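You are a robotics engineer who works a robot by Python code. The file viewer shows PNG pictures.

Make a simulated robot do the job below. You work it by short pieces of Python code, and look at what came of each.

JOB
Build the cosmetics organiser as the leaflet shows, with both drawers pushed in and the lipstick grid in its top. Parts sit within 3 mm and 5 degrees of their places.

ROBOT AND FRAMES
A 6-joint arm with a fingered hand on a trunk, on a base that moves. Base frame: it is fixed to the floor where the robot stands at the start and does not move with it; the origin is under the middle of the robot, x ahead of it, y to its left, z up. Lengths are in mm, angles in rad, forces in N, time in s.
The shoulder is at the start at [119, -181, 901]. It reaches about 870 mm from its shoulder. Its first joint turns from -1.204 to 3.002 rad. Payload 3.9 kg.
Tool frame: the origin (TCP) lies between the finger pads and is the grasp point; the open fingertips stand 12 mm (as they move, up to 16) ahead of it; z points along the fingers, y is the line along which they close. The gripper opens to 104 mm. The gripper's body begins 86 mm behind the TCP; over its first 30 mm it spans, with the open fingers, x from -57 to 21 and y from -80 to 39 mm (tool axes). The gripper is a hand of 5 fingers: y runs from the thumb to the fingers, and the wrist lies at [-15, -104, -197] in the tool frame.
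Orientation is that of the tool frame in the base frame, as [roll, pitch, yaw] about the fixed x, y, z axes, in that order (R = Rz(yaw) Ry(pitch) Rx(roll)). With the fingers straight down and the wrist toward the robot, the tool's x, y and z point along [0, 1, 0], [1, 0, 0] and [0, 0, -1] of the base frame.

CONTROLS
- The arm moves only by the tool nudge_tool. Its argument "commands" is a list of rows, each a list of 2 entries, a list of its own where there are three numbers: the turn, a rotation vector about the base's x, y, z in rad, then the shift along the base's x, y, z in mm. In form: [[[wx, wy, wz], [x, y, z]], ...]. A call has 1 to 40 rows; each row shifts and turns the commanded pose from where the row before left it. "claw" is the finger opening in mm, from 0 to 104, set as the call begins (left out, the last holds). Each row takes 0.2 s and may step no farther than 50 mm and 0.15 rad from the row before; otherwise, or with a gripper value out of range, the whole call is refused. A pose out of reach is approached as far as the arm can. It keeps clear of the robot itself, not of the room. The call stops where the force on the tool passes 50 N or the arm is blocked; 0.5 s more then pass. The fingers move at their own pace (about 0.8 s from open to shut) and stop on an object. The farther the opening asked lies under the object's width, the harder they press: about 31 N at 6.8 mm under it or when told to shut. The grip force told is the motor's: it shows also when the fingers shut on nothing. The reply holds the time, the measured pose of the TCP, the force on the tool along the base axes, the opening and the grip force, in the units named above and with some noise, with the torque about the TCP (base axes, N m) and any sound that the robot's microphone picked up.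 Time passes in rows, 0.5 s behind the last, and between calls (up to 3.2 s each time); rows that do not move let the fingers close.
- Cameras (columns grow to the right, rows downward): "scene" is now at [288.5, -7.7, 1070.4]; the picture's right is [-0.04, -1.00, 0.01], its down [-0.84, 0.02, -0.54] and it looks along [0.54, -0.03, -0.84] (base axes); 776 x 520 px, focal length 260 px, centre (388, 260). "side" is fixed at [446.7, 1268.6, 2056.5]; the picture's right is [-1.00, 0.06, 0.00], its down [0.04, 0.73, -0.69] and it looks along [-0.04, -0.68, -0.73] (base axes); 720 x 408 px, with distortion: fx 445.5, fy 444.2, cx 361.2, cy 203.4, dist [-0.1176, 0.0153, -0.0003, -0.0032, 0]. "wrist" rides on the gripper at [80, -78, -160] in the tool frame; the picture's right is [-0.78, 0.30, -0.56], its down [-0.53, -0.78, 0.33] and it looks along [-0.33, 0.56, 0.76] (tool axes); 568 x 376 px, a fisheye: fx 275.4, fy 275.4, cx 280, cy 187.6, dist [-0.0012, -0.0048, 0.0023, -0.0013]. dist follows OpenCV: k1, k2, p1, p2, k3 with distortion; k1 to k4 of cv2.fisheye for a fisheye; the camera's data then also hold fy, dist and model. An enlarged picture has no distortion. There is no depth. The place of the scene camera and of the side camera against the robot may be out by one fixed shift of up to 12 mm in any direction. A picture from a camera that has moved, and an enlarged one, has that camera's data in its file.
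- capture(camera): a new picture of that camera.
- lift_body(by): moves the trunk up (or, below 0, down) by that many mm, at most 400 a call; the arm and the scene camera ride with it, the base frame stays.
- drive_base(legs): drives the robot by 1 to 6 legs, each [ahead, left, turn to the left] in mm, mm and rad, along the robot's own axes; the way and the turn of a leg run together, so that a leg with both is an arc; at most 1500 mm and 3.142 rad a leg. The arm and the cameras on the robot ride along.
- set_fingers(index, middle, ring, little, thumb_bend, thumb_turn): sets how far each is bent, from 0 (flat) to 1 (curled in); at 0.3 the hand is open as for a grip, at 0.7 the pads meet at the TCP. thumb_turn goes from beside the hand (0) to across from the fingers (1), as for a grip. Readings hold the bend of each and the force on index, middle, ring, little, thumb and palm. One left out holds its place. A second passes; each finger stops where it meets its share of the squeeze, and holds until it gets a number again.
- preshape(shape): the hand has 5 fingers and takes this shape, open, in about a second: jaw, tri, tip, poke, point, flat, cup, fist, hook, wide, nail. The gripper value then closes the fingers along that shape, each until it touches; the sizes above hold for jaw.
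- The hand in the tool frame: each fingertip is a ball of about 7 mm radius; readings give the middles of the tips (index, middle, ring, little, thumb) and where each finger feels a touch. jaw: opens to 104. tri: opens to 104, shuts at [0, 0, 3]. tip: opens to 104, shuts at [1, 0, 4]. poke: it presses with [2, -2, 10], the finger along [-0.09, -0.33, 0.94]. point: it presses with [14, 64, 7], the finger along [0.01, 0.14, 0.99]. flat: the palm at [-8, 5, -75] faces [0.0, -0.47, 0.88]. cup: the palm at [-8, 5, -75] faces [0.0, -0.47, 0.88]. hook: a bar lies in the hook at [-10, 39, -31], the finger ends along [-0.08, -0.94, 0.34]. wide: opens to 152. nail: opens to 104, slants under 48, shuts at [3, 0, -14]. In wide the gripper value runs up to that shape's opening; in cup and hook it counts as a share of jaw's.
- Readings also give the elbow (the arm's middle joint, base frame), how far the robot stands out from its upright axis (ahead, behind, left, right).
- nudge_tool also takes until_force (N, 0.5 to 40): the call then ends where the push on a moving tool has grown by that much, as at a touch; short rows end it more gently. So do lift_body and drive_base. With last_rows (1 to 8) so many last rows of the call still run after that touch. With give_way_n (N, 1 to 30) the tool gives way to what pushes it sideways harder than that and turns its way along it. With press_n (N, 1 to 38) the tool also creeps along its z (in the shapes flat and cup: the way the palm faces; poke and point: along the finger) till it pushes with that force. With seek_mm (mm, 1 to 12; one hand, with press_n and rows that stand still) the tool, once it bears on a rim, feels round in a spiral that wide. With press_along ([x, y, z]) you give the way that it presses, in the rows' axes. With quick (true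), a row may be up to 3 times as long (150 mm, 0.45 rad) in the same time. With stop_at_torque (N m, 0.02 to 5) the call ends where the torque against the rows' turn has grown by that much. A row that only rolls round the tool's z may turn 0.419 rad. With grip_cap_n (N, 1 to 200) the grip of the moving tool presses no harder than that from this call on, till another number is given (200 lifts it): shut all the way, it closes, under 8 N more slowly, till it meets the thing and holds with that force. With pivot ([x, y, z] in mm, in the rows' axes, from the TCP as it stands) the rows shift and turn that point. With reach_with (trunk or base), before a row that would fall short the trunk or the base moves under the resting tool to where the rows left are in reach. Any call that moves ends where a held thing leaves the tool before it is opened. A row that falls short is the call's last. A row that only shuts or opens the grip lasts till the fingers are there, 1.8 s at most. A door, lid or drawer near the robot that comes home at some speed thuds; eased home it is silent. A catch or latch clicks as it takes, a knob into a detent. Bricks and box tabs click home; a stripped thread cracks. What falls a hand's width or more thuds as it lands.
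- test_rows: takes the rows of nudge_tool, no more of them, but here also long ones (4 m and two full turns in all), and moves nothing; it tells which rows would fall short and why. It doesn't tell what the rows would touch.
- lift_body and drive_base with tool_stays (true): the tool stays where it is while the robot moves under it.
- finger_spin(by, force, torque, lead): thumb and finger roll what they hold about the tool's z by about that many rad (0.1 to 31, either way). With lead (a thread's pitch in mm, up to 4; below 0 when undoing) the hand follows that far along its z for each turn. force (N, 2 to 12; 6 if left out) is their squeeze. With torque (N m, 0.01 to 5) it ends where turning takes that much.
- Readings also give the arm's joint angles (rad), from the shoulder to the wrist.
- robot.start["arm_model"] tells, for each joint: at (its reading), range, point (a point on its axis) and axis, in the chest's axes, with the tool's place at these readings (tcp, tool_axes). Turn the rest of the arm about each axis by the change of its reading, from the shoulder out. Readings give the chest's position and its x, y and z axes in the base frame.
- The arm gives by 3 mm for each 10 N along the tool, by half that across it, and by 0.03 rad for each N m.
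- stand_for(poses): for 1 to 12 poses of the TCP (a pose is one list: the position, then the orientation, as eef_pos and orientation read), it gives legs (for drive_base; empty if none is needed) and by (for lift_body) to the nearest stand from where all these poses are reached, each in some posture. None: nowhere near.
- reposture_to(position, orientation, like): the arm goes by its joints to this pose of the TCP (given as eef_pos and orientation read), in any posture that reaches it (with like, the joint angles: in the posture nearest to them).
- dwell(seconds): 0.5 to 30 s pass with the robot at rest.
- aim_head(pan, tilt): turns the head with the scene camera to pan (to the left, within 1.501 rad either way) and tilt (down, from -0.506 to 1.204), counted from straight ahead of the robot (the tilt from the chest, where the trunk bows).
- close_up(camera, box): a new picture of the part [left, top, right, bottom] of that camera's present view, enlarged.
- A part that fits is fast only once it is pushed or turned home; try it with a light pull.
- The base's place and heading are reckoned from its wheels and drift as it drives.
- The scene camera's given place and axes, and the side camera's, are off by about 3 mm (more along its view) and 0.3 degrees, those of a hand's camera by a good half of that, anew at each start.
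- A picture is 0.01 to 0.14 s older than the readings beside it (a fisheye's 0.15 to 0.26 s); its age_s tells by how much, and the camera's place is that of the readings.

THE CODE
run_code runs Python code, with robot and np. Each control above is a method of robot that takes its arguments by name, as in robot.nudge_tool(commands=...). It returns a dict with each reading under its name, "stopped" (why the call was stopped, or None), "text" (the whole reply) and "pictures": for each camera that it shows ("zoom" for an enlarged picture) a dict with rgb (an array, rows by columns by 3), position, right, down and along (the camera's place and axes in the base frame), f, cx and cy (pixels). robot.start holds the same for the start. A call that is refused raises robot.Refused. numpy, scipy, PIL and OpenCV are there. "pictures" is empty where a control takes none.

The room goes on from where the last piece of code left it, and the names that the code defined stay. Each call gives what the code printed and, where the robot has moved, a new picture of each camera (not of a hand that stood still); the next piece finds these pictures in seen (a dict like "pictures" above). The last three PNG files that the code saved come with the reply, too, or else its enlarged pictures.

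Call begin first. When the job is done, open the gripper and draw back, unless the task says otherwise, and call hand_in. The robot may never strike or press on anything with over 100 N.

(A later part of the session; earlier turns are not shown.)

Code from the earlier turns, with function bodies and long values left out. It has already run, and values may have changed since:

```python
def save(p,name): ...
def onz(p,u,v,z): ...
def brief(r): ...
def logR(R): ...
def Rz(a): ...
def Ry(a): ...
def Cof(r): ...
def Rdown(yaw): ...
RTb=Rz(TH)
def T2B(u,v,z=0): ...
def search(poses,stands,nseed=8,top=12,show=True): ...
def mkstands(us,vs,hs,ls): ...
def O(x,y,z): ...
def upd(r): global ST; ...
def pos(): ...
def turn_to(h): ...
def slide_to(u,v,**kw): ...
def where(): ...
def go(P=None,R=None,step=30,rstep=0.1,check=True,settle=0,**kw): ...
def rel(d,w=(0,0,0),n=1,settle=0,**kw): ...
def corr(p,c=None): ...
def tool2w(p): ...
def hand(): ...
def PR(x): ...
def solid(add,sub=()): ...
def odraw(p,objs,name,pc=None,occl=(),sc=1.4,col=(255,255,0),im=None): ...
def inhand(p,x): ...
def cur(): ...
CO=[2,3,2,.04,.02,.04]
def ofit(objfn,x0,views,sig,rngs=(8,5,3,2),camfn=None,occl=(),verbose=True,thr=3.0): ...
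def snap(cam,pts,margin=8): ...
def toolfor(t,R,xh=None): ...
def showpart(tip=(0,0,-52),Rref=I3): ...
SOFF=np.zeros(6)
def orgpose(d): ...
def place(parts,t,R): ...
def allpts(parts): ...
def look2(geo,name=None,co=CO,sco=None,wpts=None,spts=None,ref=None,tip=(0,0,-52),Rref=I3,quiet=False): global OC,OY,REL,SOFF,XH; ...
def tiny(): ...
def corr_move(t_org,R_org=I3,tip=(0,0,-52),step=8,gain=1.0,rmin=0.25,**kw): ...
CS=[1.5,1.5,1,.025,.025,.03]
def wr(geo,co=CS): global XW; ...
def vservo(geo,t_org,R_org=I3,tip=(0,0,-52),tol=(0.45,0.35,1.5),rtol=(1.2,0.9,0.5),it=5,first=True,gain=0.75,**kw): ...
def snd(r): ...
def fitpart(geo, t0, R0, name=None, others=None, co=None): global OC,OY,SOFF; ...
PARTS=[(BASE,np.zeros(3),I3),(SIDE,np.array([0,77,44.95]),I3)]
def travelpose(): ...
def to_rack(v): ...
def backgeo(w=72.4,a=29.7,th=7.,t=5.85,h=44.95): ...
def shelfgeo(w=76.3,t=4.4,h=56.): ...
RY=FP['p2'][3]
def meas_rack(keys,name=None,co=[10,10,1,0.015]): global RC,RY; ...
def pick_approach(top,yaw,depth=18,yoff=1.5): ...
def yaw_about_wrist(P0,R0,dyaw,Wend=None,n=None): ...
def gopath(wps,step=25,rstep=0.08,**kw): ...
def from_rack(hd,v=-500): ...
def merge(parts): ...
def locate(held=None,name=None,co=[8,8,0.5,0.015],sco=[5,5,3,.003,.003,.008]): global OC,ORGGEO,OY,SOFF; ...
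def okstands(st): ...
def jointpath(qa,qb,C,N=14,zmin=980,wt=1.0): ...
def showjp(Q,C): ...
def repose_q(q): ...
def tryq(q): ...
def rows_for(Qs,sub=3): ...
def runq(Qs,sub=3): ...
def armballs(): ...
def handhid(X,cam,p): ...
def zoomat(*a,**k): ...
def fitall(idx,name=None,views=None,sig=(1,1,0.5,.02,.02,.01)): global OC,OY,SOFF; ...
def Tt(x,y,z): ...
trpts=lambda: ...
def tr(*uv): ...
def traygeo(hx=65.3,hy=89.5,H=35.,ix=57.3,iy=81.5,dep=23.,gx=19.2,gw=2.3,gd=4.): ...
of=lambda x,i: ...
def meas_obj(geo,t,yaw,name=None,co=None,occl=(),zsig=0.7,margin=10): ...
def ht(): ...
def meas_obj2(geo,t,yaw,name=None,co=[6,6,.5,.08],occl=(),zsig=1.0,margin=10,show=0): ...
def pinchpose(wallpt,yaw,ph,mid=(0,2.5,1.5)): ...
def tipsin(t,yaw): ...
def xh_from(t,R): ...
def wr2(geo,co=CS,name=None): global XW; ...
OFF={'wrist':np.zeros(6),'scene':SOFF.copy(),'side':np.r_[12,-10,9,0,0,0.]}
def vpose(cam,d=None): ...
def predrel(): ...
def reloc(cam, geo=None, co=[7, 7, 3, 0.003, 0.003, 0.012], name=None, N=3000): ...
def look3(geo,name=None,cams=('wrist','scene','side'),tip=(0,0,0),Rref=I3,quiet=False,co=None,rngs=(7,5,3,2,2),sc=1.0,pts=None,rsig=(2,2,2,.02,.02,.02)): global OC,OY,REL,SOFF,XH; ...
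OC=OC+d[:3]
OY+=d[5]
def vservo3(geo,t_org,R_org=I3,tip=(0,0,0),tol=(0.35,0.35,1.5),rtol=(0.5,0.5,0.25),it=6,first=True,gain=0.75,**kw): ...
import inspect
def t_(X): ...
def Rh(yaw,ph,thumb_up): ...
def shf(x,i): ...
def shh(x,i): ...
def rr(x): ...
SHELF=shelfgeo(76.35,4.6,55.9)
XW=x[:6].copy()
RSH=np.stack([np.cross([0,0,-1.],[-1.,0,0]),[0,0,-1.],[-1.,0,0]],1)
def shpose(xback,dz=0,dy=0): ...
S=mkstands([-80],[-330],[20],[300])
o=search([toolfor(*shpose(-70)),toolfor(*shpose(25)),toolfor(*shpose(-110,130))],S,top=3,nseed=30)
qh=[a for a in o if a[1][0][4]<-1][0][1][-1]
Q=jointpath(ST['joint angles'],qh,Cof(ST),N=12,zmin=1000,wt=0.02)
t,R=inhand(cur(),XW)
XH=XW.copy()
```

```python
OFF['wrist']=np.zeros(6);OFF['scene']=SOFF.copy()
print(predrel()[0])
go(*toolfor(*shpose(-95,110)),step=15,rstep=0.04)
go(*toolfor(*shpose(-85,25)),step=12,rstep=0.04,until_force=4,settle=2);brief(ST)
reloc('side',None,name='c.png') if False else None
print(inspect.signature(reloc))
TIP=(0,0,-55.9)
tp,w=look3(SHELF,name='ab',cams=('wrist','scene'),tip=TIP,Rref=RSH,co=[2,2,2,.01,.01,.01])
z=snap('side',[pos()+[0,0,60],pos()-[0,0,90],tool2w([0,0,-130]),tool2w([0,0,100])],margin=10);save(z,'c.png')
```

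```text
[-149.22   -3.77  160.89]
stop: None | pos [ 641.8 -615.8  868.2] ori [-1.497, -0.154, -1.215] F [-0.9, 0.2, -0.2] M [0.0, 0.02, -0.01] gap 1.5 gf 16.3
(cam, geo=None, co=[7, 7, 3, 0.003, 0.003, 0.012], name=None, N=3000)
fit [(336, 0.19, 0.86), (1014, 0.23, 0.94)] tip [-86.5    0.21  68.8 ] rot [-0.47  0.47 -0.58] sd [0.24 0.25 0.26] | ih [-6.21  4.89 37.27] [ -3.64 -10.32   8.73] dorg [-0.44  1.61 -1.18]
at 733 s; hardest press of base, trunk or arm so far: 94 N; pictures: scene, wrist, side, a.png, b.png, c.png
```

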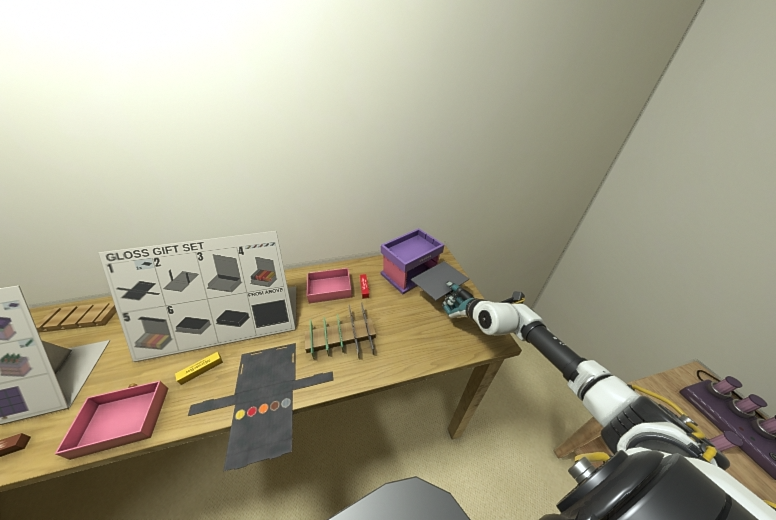

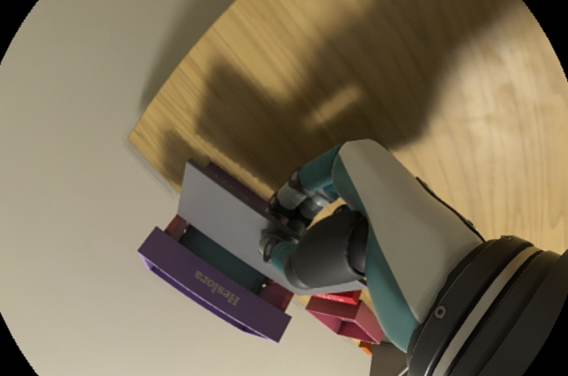

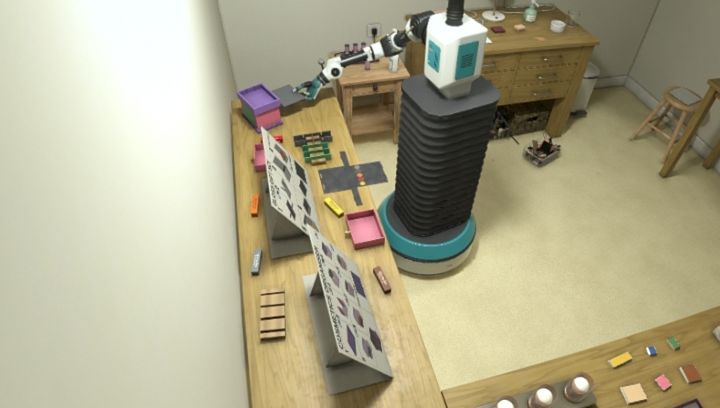

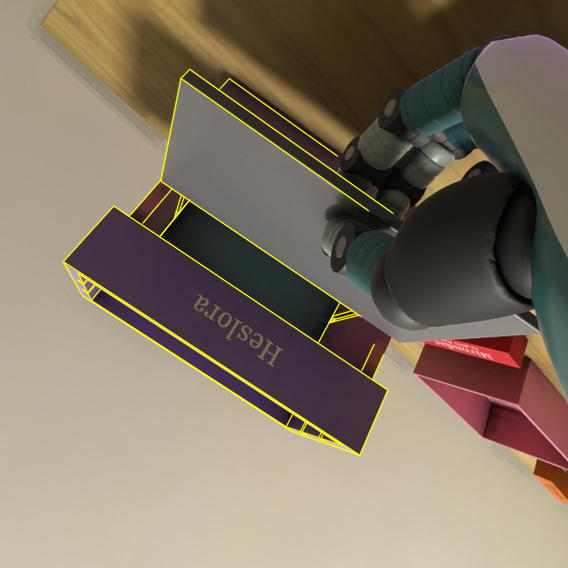

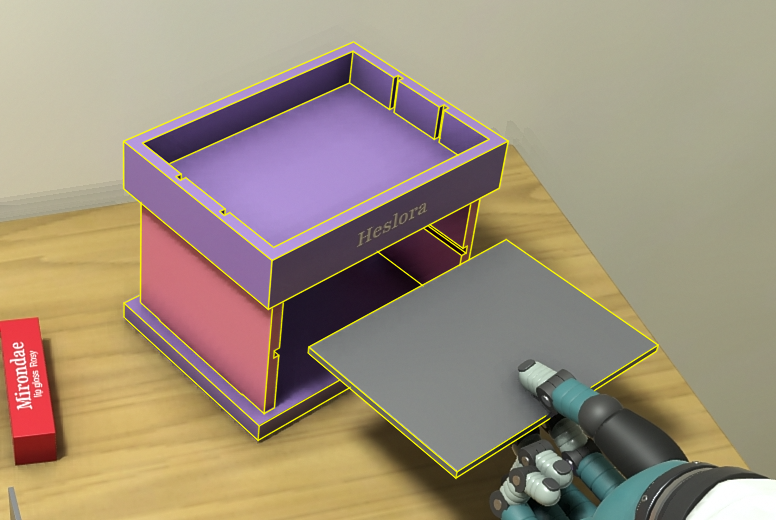

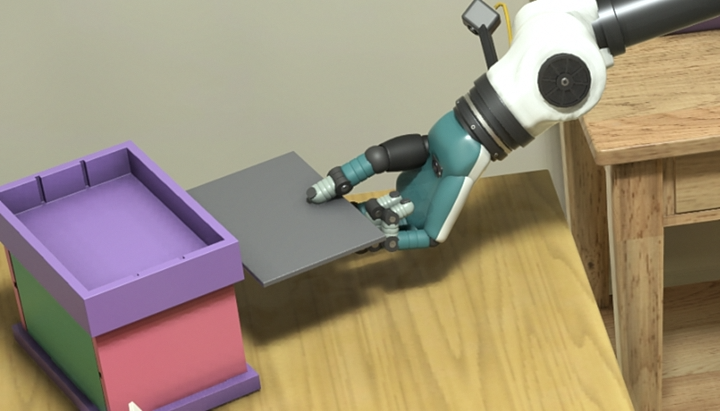

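```python
corr_move([-75,0,44.95],RSH,TIP,step=4,until_force=3);brief(ST)
upd(robot.dwell(seconds=0.5));ht()
ok=vservo3(SHELF,[-64,0,44.95],RSH,TIP,tol=(1.0,0.3,0.3),rtol=(0.2,0.6,0.35),cams=('wrist','scene'),name='ab');print(ok)
```

```text
stop: None | pos [ 653.  -610.6  845.3] ori [-1.494, -0.145, -1.204] F [0.1, 0.4, -1.6] M [-0.02, 0.05, 0.02] gap 1.5 gf 16.2
fingers gap 1.5 bend [0.69, 0.71, 0.95, 0.96, 0.69, 1.0] ff [8.5, 8.3, 0.1, 0.1, 15.9, 0.1] tips [[6.9, 10.6, 3.1], [-9.5, 6.8, 0.1], [-25.1, -6.9, -55.9], [-37.6, -8.0, -61.7], [0.6, -4.9, 1.4]]
   F [0.38, 0.36, -1.38] M [-0.02, 0.04, 0.0] [[8.7, 6.3, 2.8], [-8.9, 4.5, 1.9], None, None, [0.5, 0.0, 1.5]]
  err [-11.54   0.84   1.09] [ 0.02  0.38 -0.11] [0.98, 0.93]
  err [-0.07  0.23  0.2 ] [-0.02  0.47 -0.14] [0.97, 0.93]
True
at 738 s; hardest press of base, trunk or arm so far: 94 N; pictures: scene, wrist, side, a.png, b.png
```

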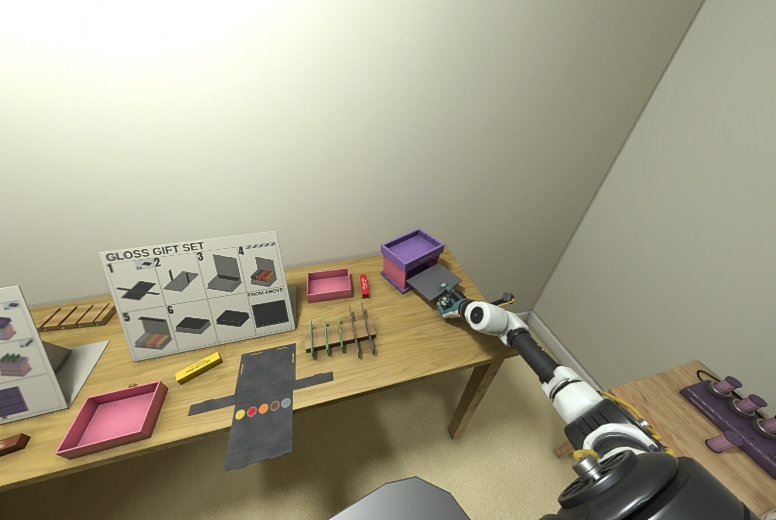

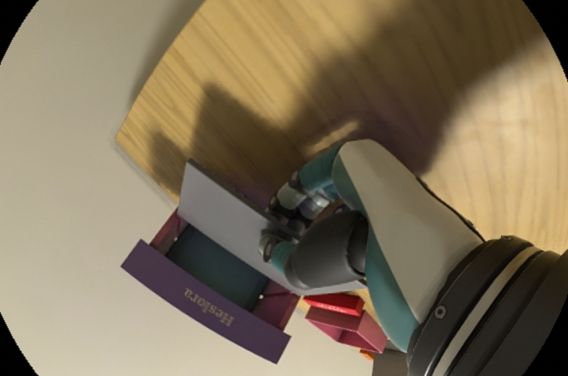

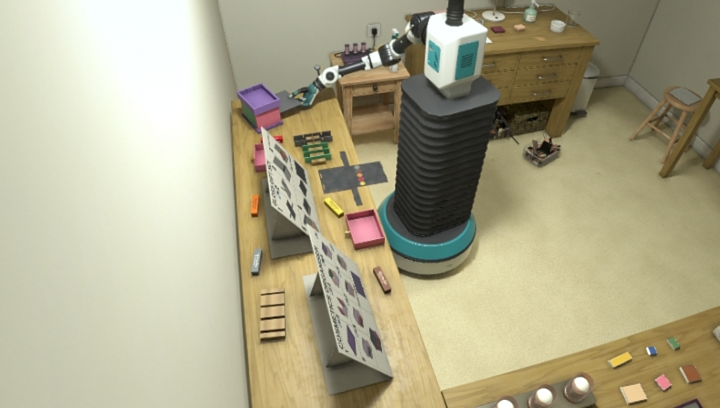

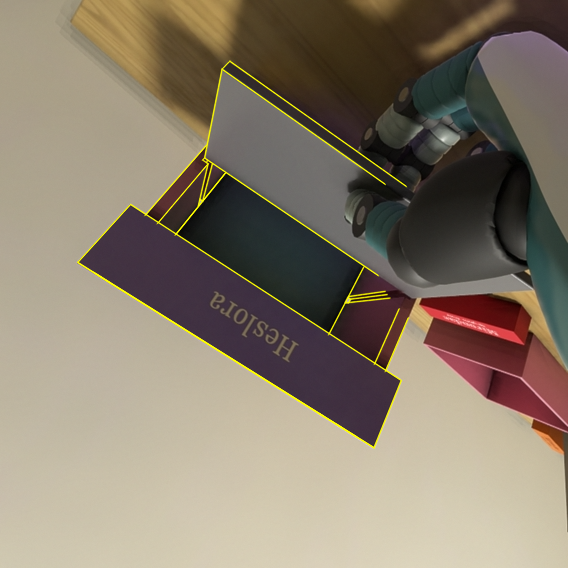

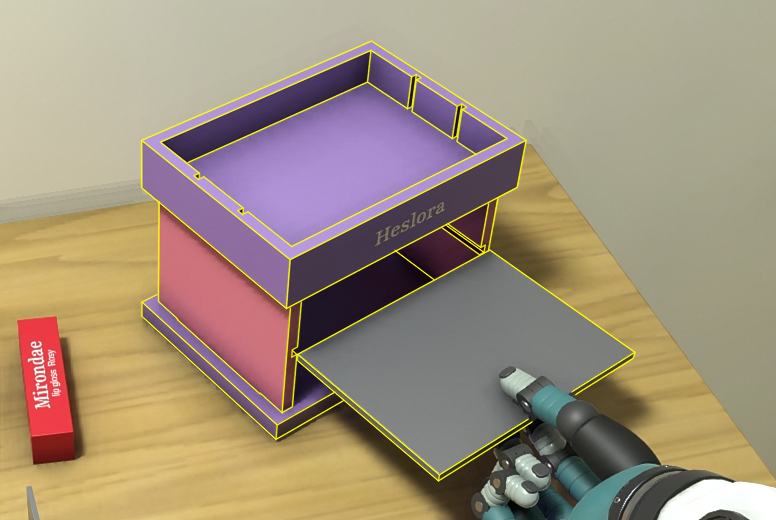

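```python
X=Rz(OY)[:,0]
rel(X*14+Rz(OY)@np.array([0,-0.2,-0.2]),n=14,until_force=2,settle=2);brief(ST);print(Rz(-OY)@np.array(ST.get('mean force',ST['force'])))
tp,w=look3(SHELF,name='ab',cams=('wrist','scene'),tip=TIP,Rref=RSH)
```

```text
stop: None | pos [ 675.3 -597.8  844.1] ori [-1.495, -0.143, -1.208] F [0.2, 0.1, -1.4] M [-0.05, 0.01, 0.01] gap 1.5 gf 16.8
[ 0.14  0.19 -0.8 ]
fit [(311, 0.2, 0.89), (924, 0.24, 0.9)] tip [-45.82  -3.73  39.84] rot [-0.45  2.06 -0.77] sd [0.29 0.27 0.26] | ih [-4.96  8.76 40.77] [-5.44 -9.62  8.17] dorg [-0.04 -1.03  0.32]
at 741 s; hardest press of base, trunk or arm so far: 94 N; pictures: scene, wrist, side, a.png, b.png
```

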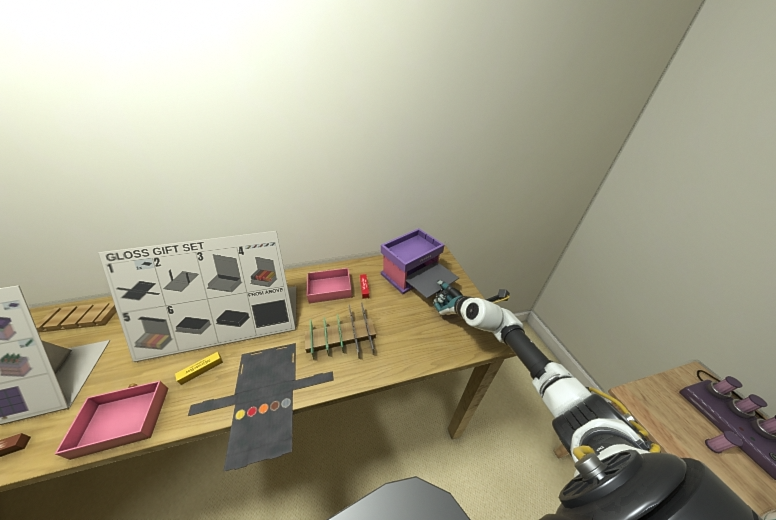

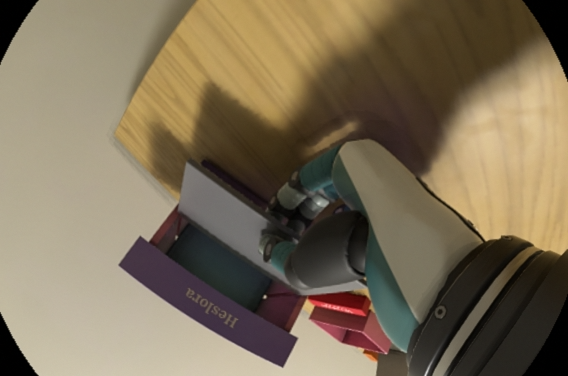

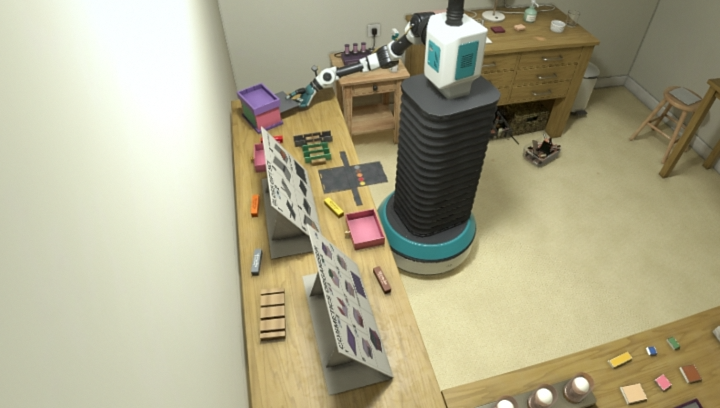

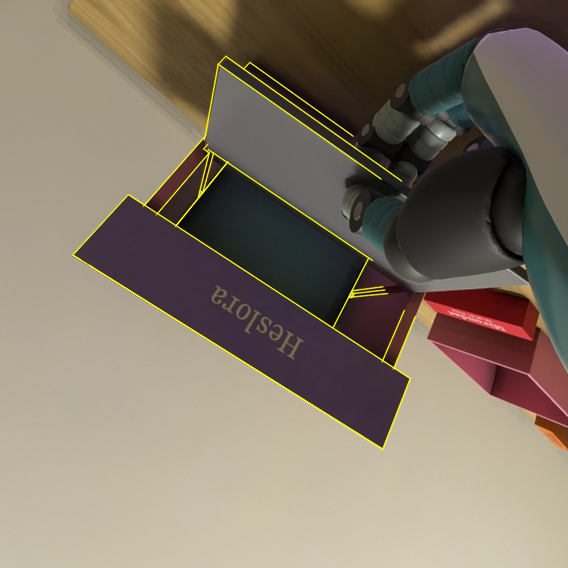

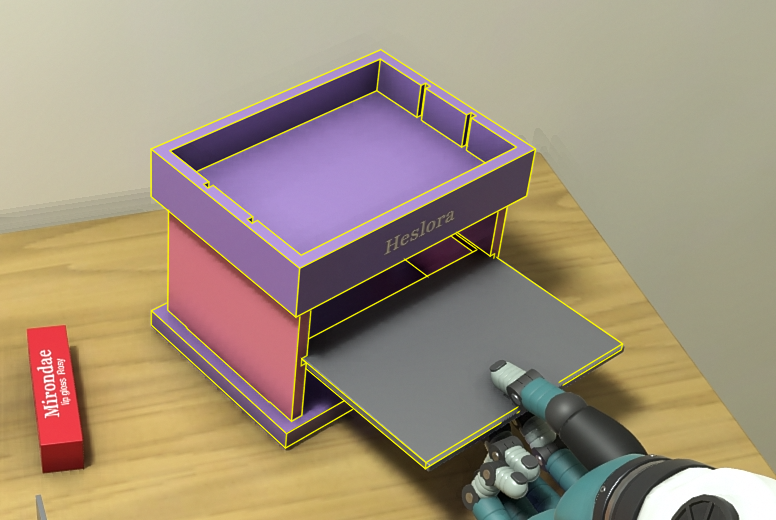

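```python
XH=xh_from(*shpose(-50,0,0))
rel(X*20,n=10,until_force=2.5,settle=2);brief(ST);print(Rz(-OY)@np.array(ST.get('mean force',ST['force'])))
tp,w=look3(SHELF,name='ab',cams=('wrist','scene'),tip=TIP,Rref=RSH,rngs=(3,2,2),rsig=(1,.7,.7,.005,.01,.005))
z=snap('scene',[O(-60,80,35)+SOFF[:3],O(-60,-80,55)+SOFF[:3]],margin=3);save(z,'c.png')
```

```text
stop: None | pos [ 692.  -588.4  844.2] ori [-1.488, -0.147, -1.208] F [-1.4, -0.1, -1.4] M [-0.03, 0.07, 0.01] gap 1.5 gf 16.3
[ 0.18 -0.1  -1.07]
fit [(395, 0.2, 0.93), (905, 0.22, 0.91)] tip [-30.03  -0.84  44.63] rot [-0.1   0.43  0.02] sd [0.29 0.21 0.2 ] | ih [-6.08  5.46 37.54] [ -4.13 -10.34   8.71] dorg [ 1.89  0.37 -1.44]
at 744 s; hardest press of base, trunk or arm so far: 94 N; pictures: scene, wrist, side, a.png, b.png, c.png
```

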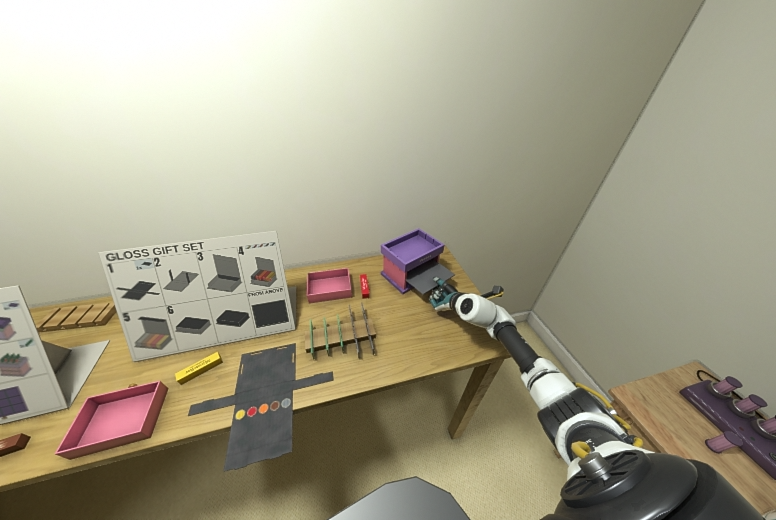

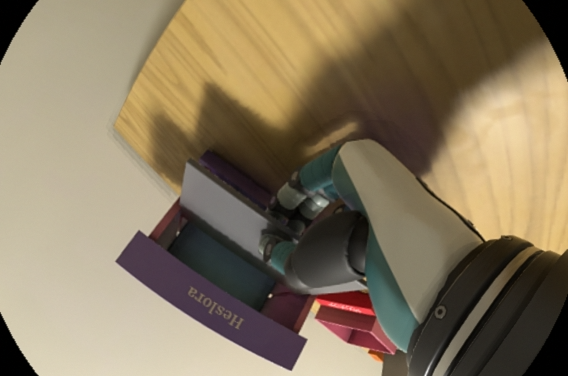

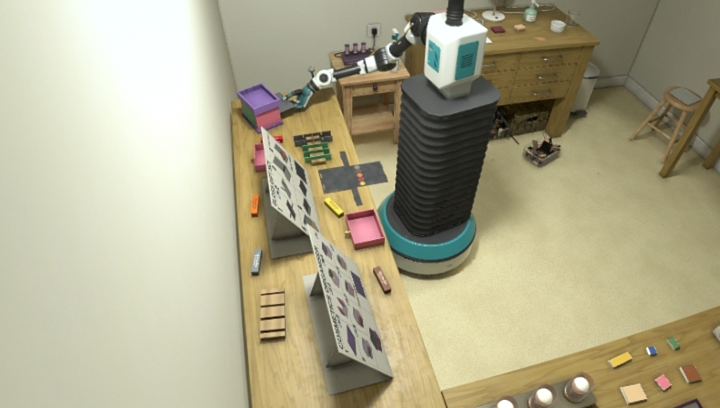

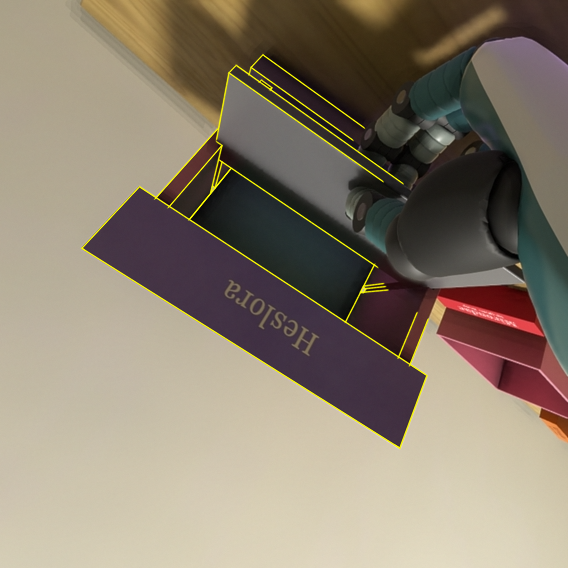

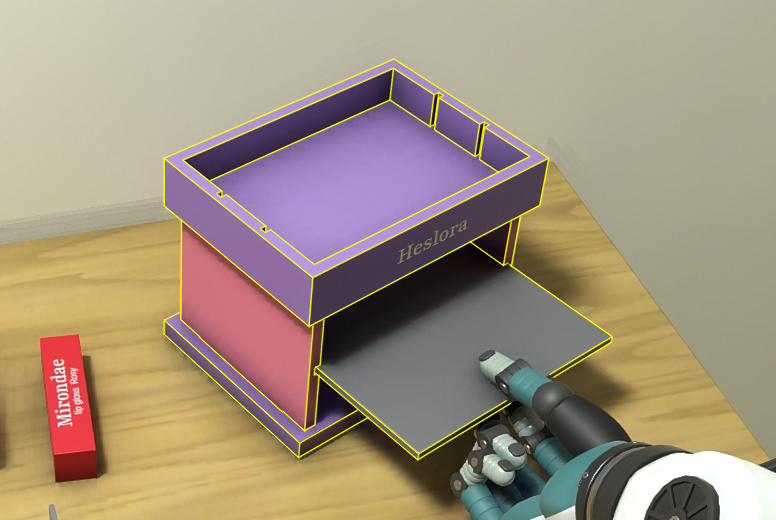

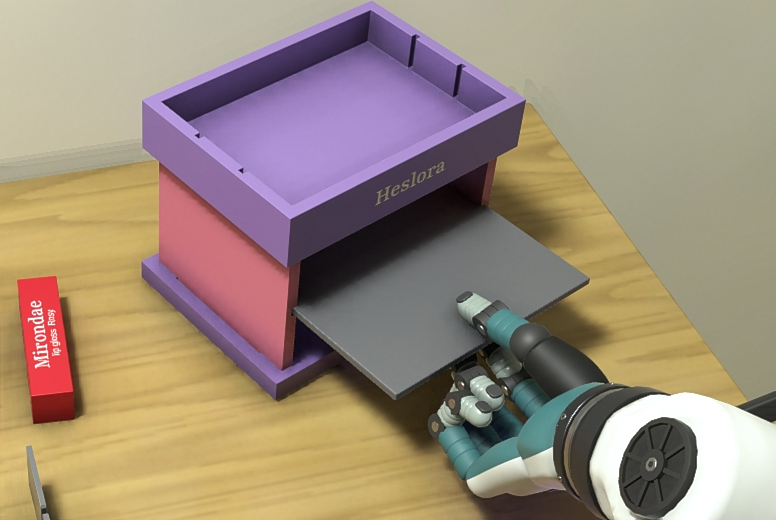

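```python
rel(X*58+Rz(OY)@np.array([0,0.4,0.0]),n=20,until_force=2.5,settle=2);brief(ST);print(Rz(-OY)@np.array(ST.get('mean force',ST['force'])))
if not ST['stopped']:
    upd(robot.set_fingers(index=0.6,middle=0.6,thumb_bend=0.6,thumb_turn=1.0));ht()
    print(tipsin(OC,OY))
    rel(-X*40,n=8,until_force=2,settle=2);brief(ST)
z=snap('scene',allpts(place(PARTS,OC+SOFF[:3],Rz(OY))),margin=8);save(z,'c.png')
```

```text
stop: None | pos [ 743.  -557.7  843.9] ori [-1.489, -0.147, -1.205] F [0.3, 1.4, -2.4] M [0.02, 0.07, 0.01] gap 1.9 gf 16.1
[-0.02  0.02 -1.54]
fingers gap 26.4 bend [0.6, 0.6, 0.95, 0.96, 0.59, 1.0] ff [0.1, 0.0, 0.0, 0.0, 0.0, 0.0] tips [[6.1, 19.3, 4.4], [-10.9, 20.2, 4.1], [-25.1, -6.9, -55.9], [-37.6, -8.0, -61.7], [0.8, -20.3, 2.8]]
   F [-0.21, 0.04, -0.4] M [0.0, -0.02, -0.01] None
[[ -61.46   -9.85   32.21]
 [ -58.59    6.59   28.83]
 [-116.37   35.01   48.57]
 [-119.84   48.34   47.36]
 [ -64.21    1.82   70.35]]
stop: None | pos [ 708.  -580.9  844.2] ori [-1.488, -0.146, -1.206] F [-0.3, -1.1, 0.3] M [-0.01, 0.0, 0.0] gap 26.4 gf 0.1
at 752 s; hardest press of base, trunk or arm so far: 94 N; pictures: scene, wrist, side, c.png
```

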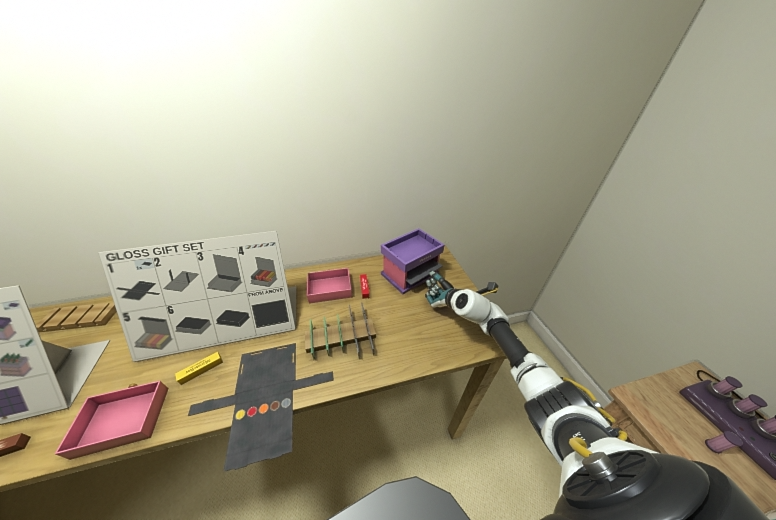

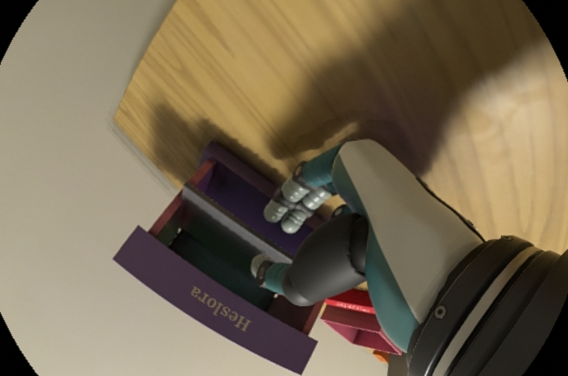

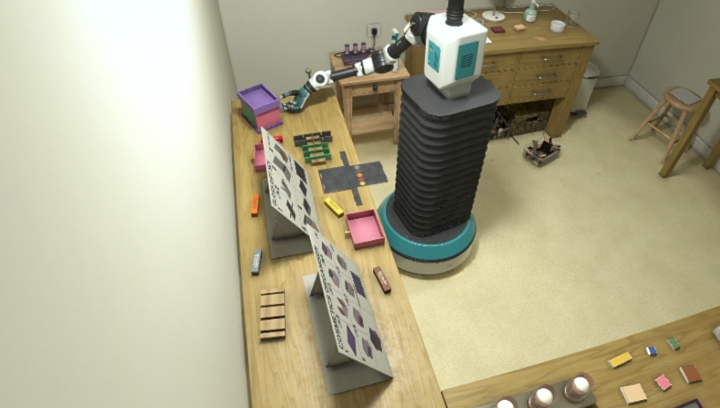

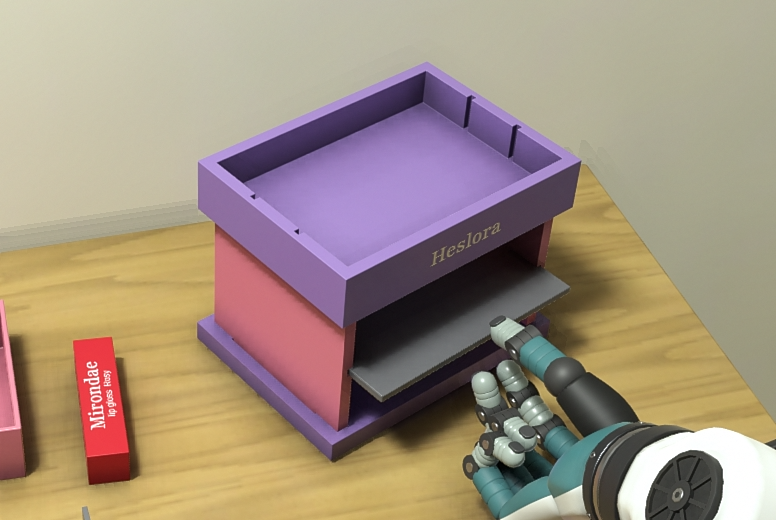

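```python
upd(robot.set_fingers(index=0.66,middle=0.66,thumb_bend=0.65,thumb_turn=1.0));hand()
Rp=Rh(OY,np.radians(8),True);mid=np.mean(ST['fingertips'][:2],axis=0)
go(O(-100,0,44.8)-Rp@mid,Rp,step=8,rstep=0.04,settle=2,until_force=3);print(tipsin(OC,OY))
rel(X*38,n=25,until_force=2.5,settle=3);brief(ST);print(tipsin(OC,OY));ht()
z=snap('scene',allpts(place(PARTS,OC+SOFF[:3],Rz(OY))),margin=8);save(z,'c.png')
```

```text
fingers gap 12.9 bend [0.66, 0.66, 0.95, 0.96, 0.63, 1.0] ff [0.0, 0.0, 0.0, 0.0, 0.1, 0.1] tips [[5.9, 11.8, 3.4], [-11.3, 12.4, 3.1], [-25.1, -6.9, -55.9], [-37.6, -8.0, -61.7], [1.1, -14.7, 3.2]]
[[ -99.4    -8.46   44.8 ]
 [ -99.8     8.75   44.34]
 [-155.51   22.35   71.82]
 [-161.11   34.84   73.79]
 [ -95.88   -3.78   71.09]]
stop: stopped in row 24: the force on the tool changed by as much as was asked; the commanded pose now lies on the row's line, as far along as the tool got | pos [ 744.  -561.5  849.7] ori [-1.713, 0.004, -1.022] F [-0.2, 1.2, -1.0] M [-0.06, 0.02, 0.03] gap 12.6 gf 0.1
[[ -64.99   -9.48   43.21]
 [ -66.66    8.43   42.2 ]
 [-121.04   21.41   70.25]
 [-126.63   33.9    72.21]
 [ -61.43   -4.78   69.49]]
fingers gap 12.6 bend [0.66, 0.67, 0.95, 0.96, 0.64, 1.0] ff [0.3, 0.3, 0.0, 0.1, 0.1, 0.1] tips [[5.9, 11.8, 3.4], [-12.0, 13.1, 1.9], [-25.1, -6.9, -55.9], [-37.6, -8.0, -61.7], [1.1, -14.7, 3.2]]
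   F [-0.2, 1.2, -1.0] M [-0.06, 0.02, 0.03] [[6.4, 8.8, 10.1], [-15.9, 8.7, 10.2], None, None, None]
at 761 s; hardest press of base, trunk or arm so far: 94 N; pictures: scene, wrist, side, c.png
```

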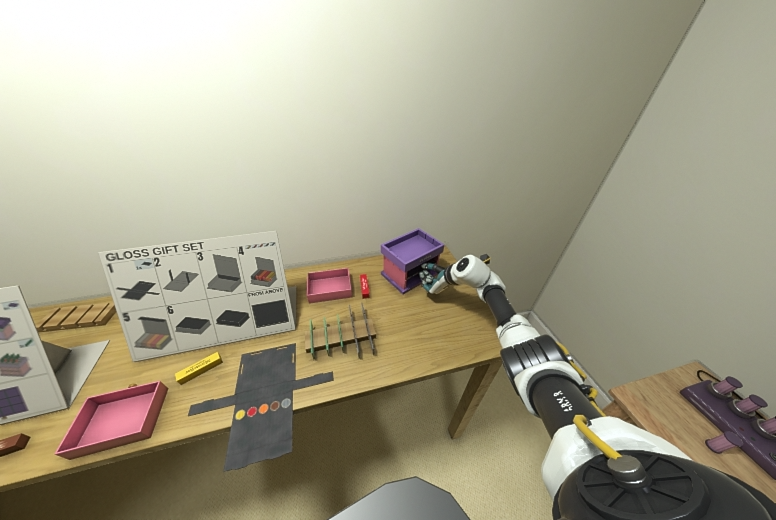

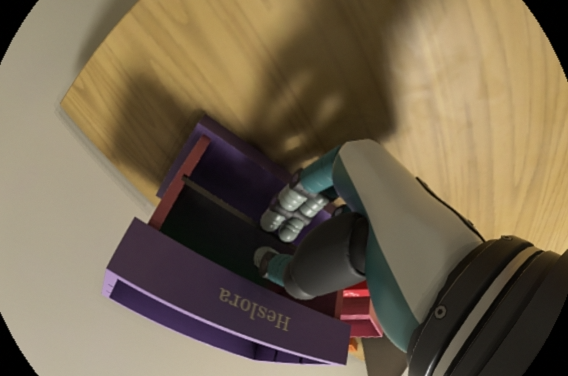

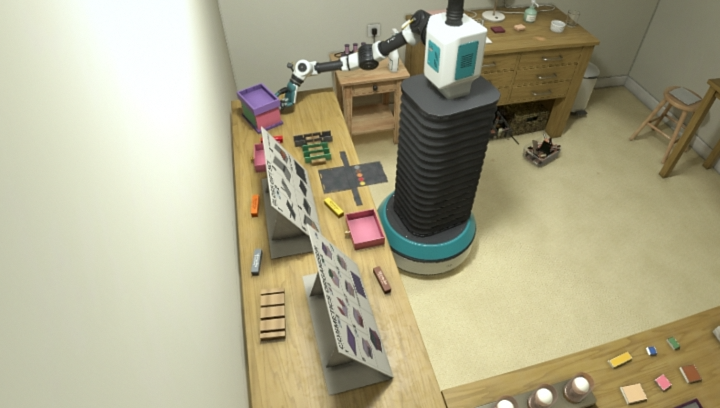

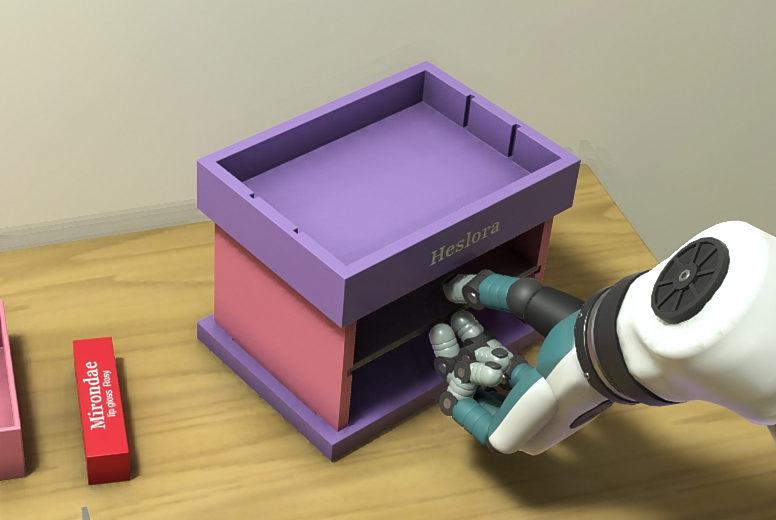

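```python
rel(-X*60,n=6,settle=1);rel([0,0,25],n=2,settle=2)
PARTS.append((SHELF,np.array([53.2-55.9,0,44.4]),RSH))
x=fitall([4,5],name='ab')
z=snap('scene',[[690,-150,782],[850,-310,830],[860,-150,830],[690,-310,782]],margin=6);save(z,'c.png')
```

```text
fit [(579, 0.17, 0.82), (881, 0.19, 0.92)] 
part 4 dev [ 0.27 -0.    0.32] [-0.07 -0.16 -0.  ]
part 5 dev [ 0.5  -0.   -0.07] [-0.05  0.33 -0.03]
dorg [-1.96  0.2   0.21] 0.17
at 764 s; hardest press of base, trunk or arm so far: 94 N; pictures: scene, wrist, side, a.png, b.png, c.png
```

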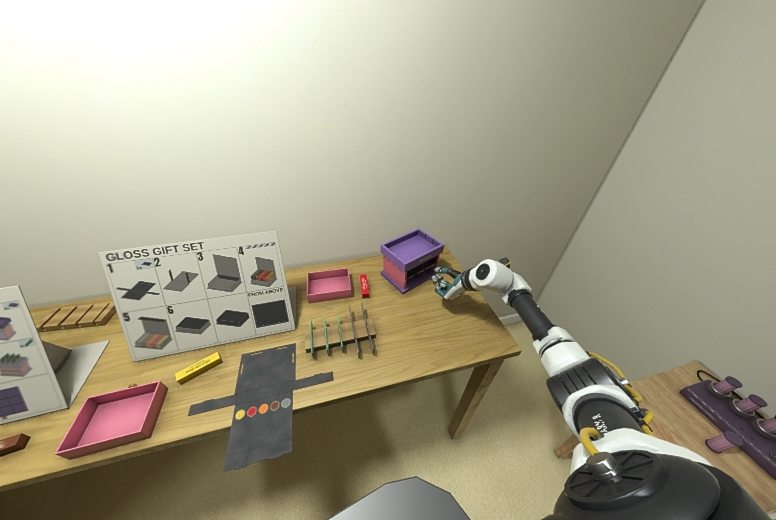

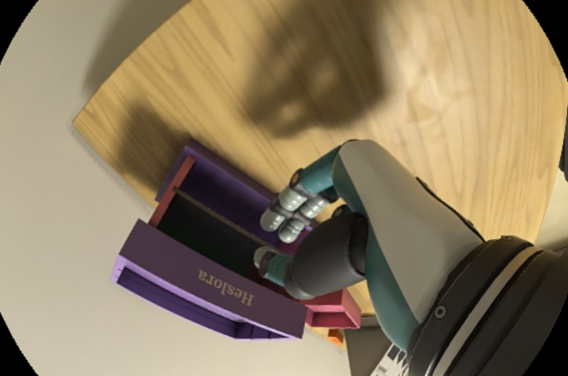

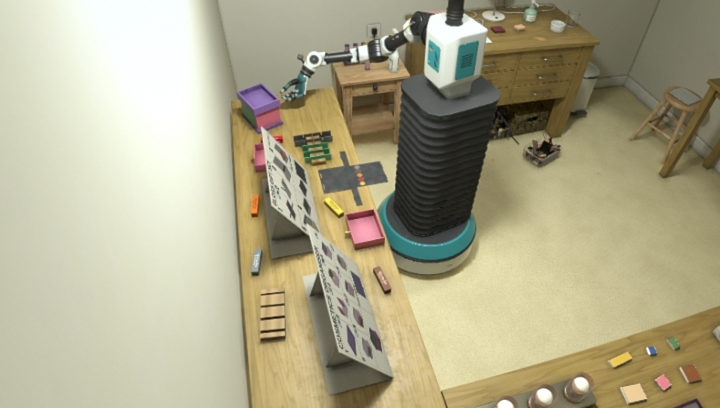

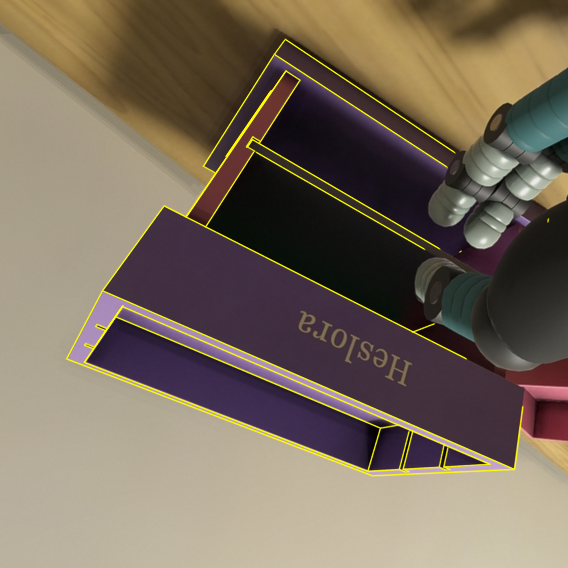

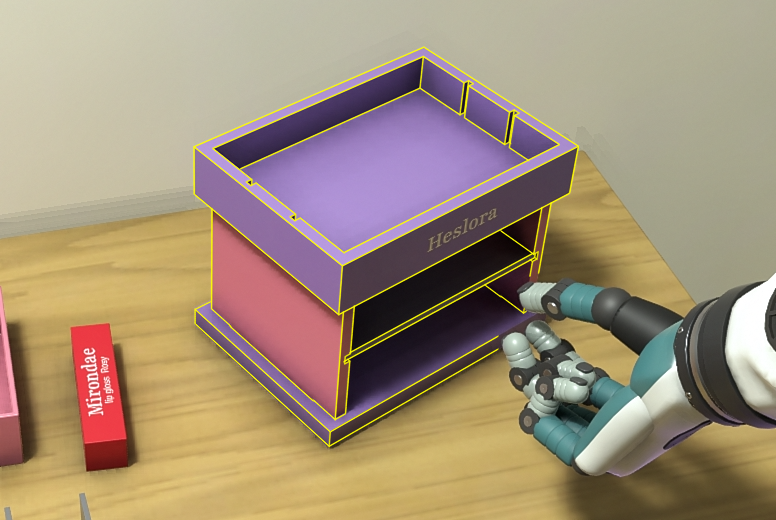

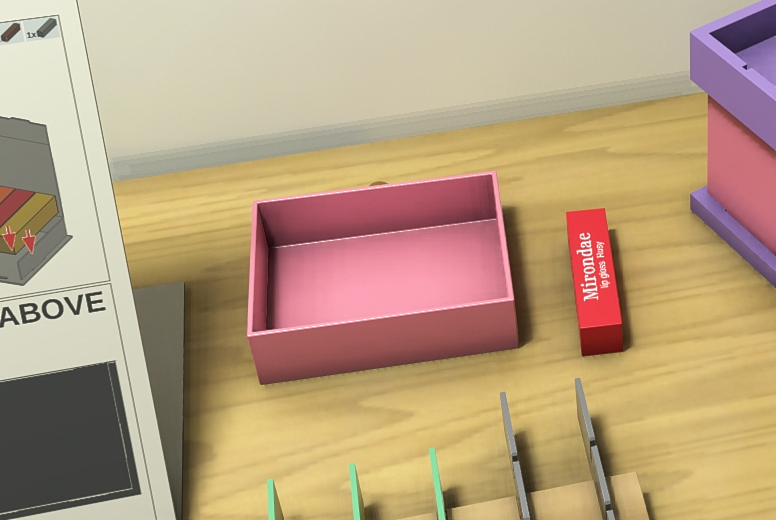

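```python
def drgeo(a=55.5,b=72.3,h=40.5,t=2.5,tf=2.5): return solid([(-a,a,-b,b,-h,0)],[(-a+t,a-t,-b+t,b-t,-h+tf,1)])
cz=corr(z);zt=OC[2]-12+40.5+SOFF[2]
pts=np.array([onz(cz,u,v,zt)-SOFF[:3] for u,v in [(253,202),(497,171),(514,298),(247,334)]]);print(pts,np.linalg.norm(np.diff(np.r_[pts,pts[:1]],axis=0),axis=1))
D2=pts.mean(0);e=(pts[3]-pts[0]+pts[2]-pts[1]);D2Y=np.arctan2(e[1],e[0]);print(D2,RTb.T@D2,np.degrees(D2Y))
f=lambda x,i:[(drgeo(*x[4:9]),x[:3]+SOFF[:3],Rz(x[3]))]
x=ofit(f,np.r_[D2,D2Y,55.5,72.3,40.5,2.5,2.5],[z],[3,3,.5,.03,2,2,2,1,1],rngs=(8,6,4,3,2));print(x[:3],np.degrees(x[3]),x[4:],ofit.sd);odraw(z,f(x,0),'a.png',sc=1)
D2=x[:3].copy();D2Y=x[3];DG=x[4:].copy();DRAW=drgeo(*DG)
```

```text
[[ 789.64 -153.59  823.01]
 [ 805.05 -296.05  823.01]
 [ 696.61 -307.07  823.01]
 [ 682.45 -164.76  823.01]] [143.29 109.   143.01 107.77]
[ 743.44 -230.37  823.01] [ 692.14 -355.96  823.01] -174.12194330877614
fit [(194, 0.09, 0.98)] [ 743.87 -229.98  823.02] -174.04129706700562 [55.52 71.49 39.52  2.53  2.87] [0.85 0.2  0.49 0.   0.41 0.14 0.83 0.23 0.82]
at 764 s; hardest press of base, trunk or arm so far: 94 N; pictures: a.png
```

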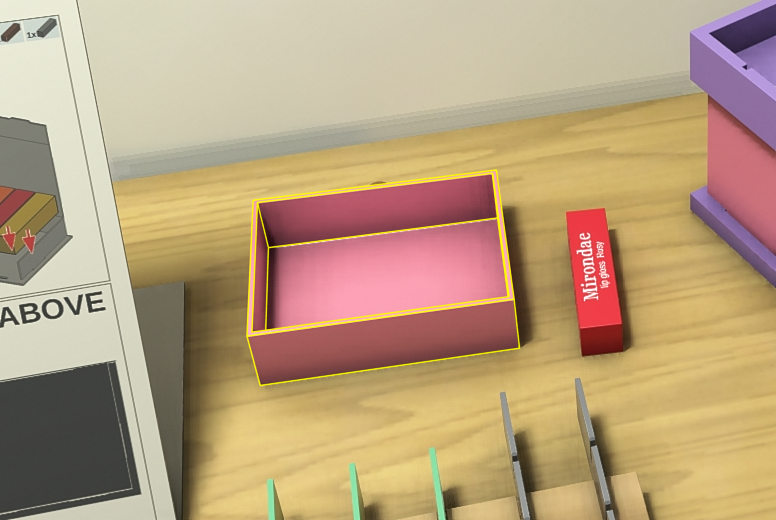

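```python
def wallgrip(c,yaw,side,along=0,ph=28,depth=15,mid=(0,2.5,1.5)):
    a,b=DG[0]-DG[3]/2,DG[1]-DG[3]/2
    p,d={'L':((along,b),-np.pi/2),'R':((along,-b),np.pi/2),'F':((-a,along),0),'B':((a,along),np.pi)}[side]
    return pinchpose(np.array(c)+Rz(yaw)@np.array([*p,-depth]),yaw+d,np.radians(ph),mid)
def up_(pr,dz): return (pr[0]+[0,0,dz],pr[1])
st=okstands(mkstands(np.arange(-280,21,60),np.arange(-750,101,70),range(-40,91,15),[100,170,240,320]));print(len(st))
for ph in [10,20]:
    g=wallgrip(D2,D2Y,'L',0,ph);print('pick L',ph,RTb.T@(g[0]+g[1]@[-15,-104,-197]));search([g,up_(g,60),up_(wallgrip(D2,D2Y,'L',0,28),130)],st,top=4)
g=wallgrip(D2,D2Y,'B',0,28);print('pick B');search([g,up_(g,60),up_(g,130)],st,top=4)
for s_,al in [('L',-25),('R',-25),('F',22)]:
    print('insert',s_);search([wallgrip(O(xx,0,zz),OY,s_,al) for xx,zz in [(-130,41),(-60,41),(-60,88),(-130,88)]],st,top=5)
```

```text
2592
pick L 10 [ 692.83 -565.76  985.01]
uv [  20. -610.] hd 65 lift 320 clr 192 mar 0.63 sg 0.22 [ 0.49  0.68  0.66 -1.66  1.03  1.7 ] [ 0.29  0.85  1.02 -1.2   0.97  1.75]
uv [ -40. -610.] hd 65 lift 240 clr 192 mar 0.70 sg 0.21 [ 0.66  0.75  1.06  1.26 -1.23 -0.94] [ 0.52  1.02  1.32  1.76 -1.05 -0.87]
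uv [  20. -610.] hd 65 lift 320 clr 192 mar 0.87 sg 0.24 [ 0.42  0.65  1.14  1.23 -1.07 -0.95] [ 0.22  0.96  1.46  1.75 -0.84 -0.9 ]
uv [  20. -470.] hd 50 lift 320 clr 192 mar 0.68 sg 0.22 [ 0.54  0.58  1.04  1.24 -1.26 -1.18] [ 0.41  0.83  1.33  1.75 -1.16 -1.09]
pick L 20 [ 690.81 -594.31  958.12]
uv [ -40. -470.] hd 50 lift 100 clr 170 mar 0.49 sg 0.21 [-0.64  2.08  1.32  0.54  0.87  1.03] [-0.33  2.    1.29  0.33  0.97  1.31]
uv [  20. -540.] hd 65 lift 320 clr 170 mar 0.67 sg 0.20 [ 0.26  0.77  0.71 -1.2   1.03  1.44] [ 0.04  1.02  1.1  -0.88  0.92  1.61]
uv [  20. -610.] hd 65 lift 320 clr 170 mar 0.58 sg 0.20 [ 0.44  0.67  0.61 -1.38  1.    1.48] [ 0.29  0.85  1.02 -1.2   0.97  1.75]
uv [  20. -750.] hd 80 lift 320 clr 170 mar 0.99 sg 0.18 [ 0.36  0.76  1.03  1.51 -0.79 -1.01] [ 0.15  1.04  1.42  1.69 -0.63 -0.74]
pick B
uv [-220. -120.] hd 35 lift 240 clr 145 mar 0.61 sg 0.16 [ 0.81  0.45  0.65 -0.08 -0.34  0.46] [ 0.82  0.53  1.06  0.08 -0.76  0.35]
uv [20. 90.] hd 20 lift 320 clr 145 mar 0.93 sg 0.14 [ 0.13  0.62  1.23  0.47 -0.27  0.17] [ 0.03  0.87  1.59  0.39 -0.51  0.54]
uv [-40.  20.] hd 20 lift 320 clr 145 mar 0.83 sg 0.17 [ 0.36  0.43  1.08  0.28 -0.32  0.14] [ 0.33  0.57  1.47  0.28 -0.68  0.3 ]
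uv [-100. -120.] hd 35 lift 320 clr 145 mar 0.84 sg 0.14 [ 0.29  0.44  1.04 -0.41 -0.34  0.94] [ 0.26  0.58  1.49 -0.06 -0.76  0.7 ]
insert L
uv [ -40. -120.] hd 35 lift 320 clr 158 mar 0.63 sg 0.25 [-0.12  0.76  1.24 -0.39 -1.25  1.85] [-0.21  0.89  1.42 -0.25 -1.37  1.84]
uv [-40. -50.] hd 35 lift 320 clr 158 mar 0.69 sg 0.20 [-0.13  0.85  1.07 -0.31 -1.07  1.89] [-0.28  1.    1.27 -0.14 -1.19  1.91]
uv [ -40. -330.] hd 20 lift 320 clr 158 mar 0.44 sg 0.30 [ 0.31  0.19  1.51  2.24  1.48 -1.87] [ 0.32  0.22  1.65  2.27  1.57 -1.98]
uv [-100. -190.] hd 35 lift 320 clr 157 mar 0.55 sg 0.18 [ 0.21  0.57  1.04 -0.6  -1.25  1.72] [ 0.17  0.64  1.21 -0.51 -1.37  1.64]
uv [ -40. -190.] hd 35 lift 320 clr 154 mar 0.50 sg 0.31 [-0.05  0.62  1.33 -0.51 -1.38  1.78] [-0.09  0.72  1.5  -0.41 -1.5   1.73]
insert R
uv [  20. -750.] hd 50 lift 240 clr 158 mar 0.35 sg 0.20 [ 0.15  1.05  1.43  2.18 -1.39 -1.49] [ 0.11  1.19  1.52  2.31 -1.33 -1.44]
uv [ -40. -750.] hd 50 lift 100 clr 158 mar 0.31 sg 0.12 [-0.4   1.75  1.33 -0.    1.31  1.04] [-0.19  1.69  1.32 -0.15  1.37  1.23]
uv [  20. -610.] hd 35 lift 100 clr 158 mar 0.31 sg 0.19 [-0.52  1.89  1.34  0.04  1.47  0.87] [-0.35  1.85  1.35 -0.05  1.51  1.02]
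uv [  20. -680.] hd 50 lift 240 clr 158 mar 0.27 sg 0.14 [ 0.01  1.2   1.32  2.38 -1.43 -1.68] [-0.08  1.38  1.39  2.58 -1.37 -1.7 ]
uv [  20. -680.] hd 35 lift 100 clr 158 mar 0.27 sg 0.24 [-0.56  2.03  1.5   0.19  1.3   0.83] [-0.42  2.    1.51  0.11  1.33  0.97]
insert F
uv [-220. -680.] hd 50 lift 320 clr 158 mar 0.84 sg 0.16 [ 0.13  0.49  1.32 -0.02 -0.38  0.57] [ 0.11  0.56  1.48  0.04 -0.52  0.57]
uv [-160. -540.] hd 35 lift 320 clr 158 mar 0.83 sg 0.20 [ 0.07  0.51  1.49  0.47 -0.41  0.05] [ 0.05  0.58  1.62  0.43 -0.51  0.18]
uv [ -40. -400.] hd 20 lift 320 clr 158 mar 0.71 sg 0.18 [-0.11  0.67  1.69  0.97 -0.41 -0.34] [-0.15  0.76  1.8   0.85 -0.43 -0.11]
uv [ -40. -260.] hd 20 lift 320 clr 158 mar 0.60 sg 0.20 [ 0.02  0.81  0.9  -0.79  0.66  1.41] [-0.08  0.93  1.08 -0.75  0.58  1.54]
uv [-160. -540.] hd 20 lift 320 clr 158 mar 0.55 sg 0.19 [ 0.37  0.2   1.32  0.61 -0.6  -0.46] [ 0.37  0.22  1.46  0.53 -0.71 -0.34]
at 764 s; hardest press of base, trunk or arm so far: 94 N; pictures: none, as the robot has not moved
```

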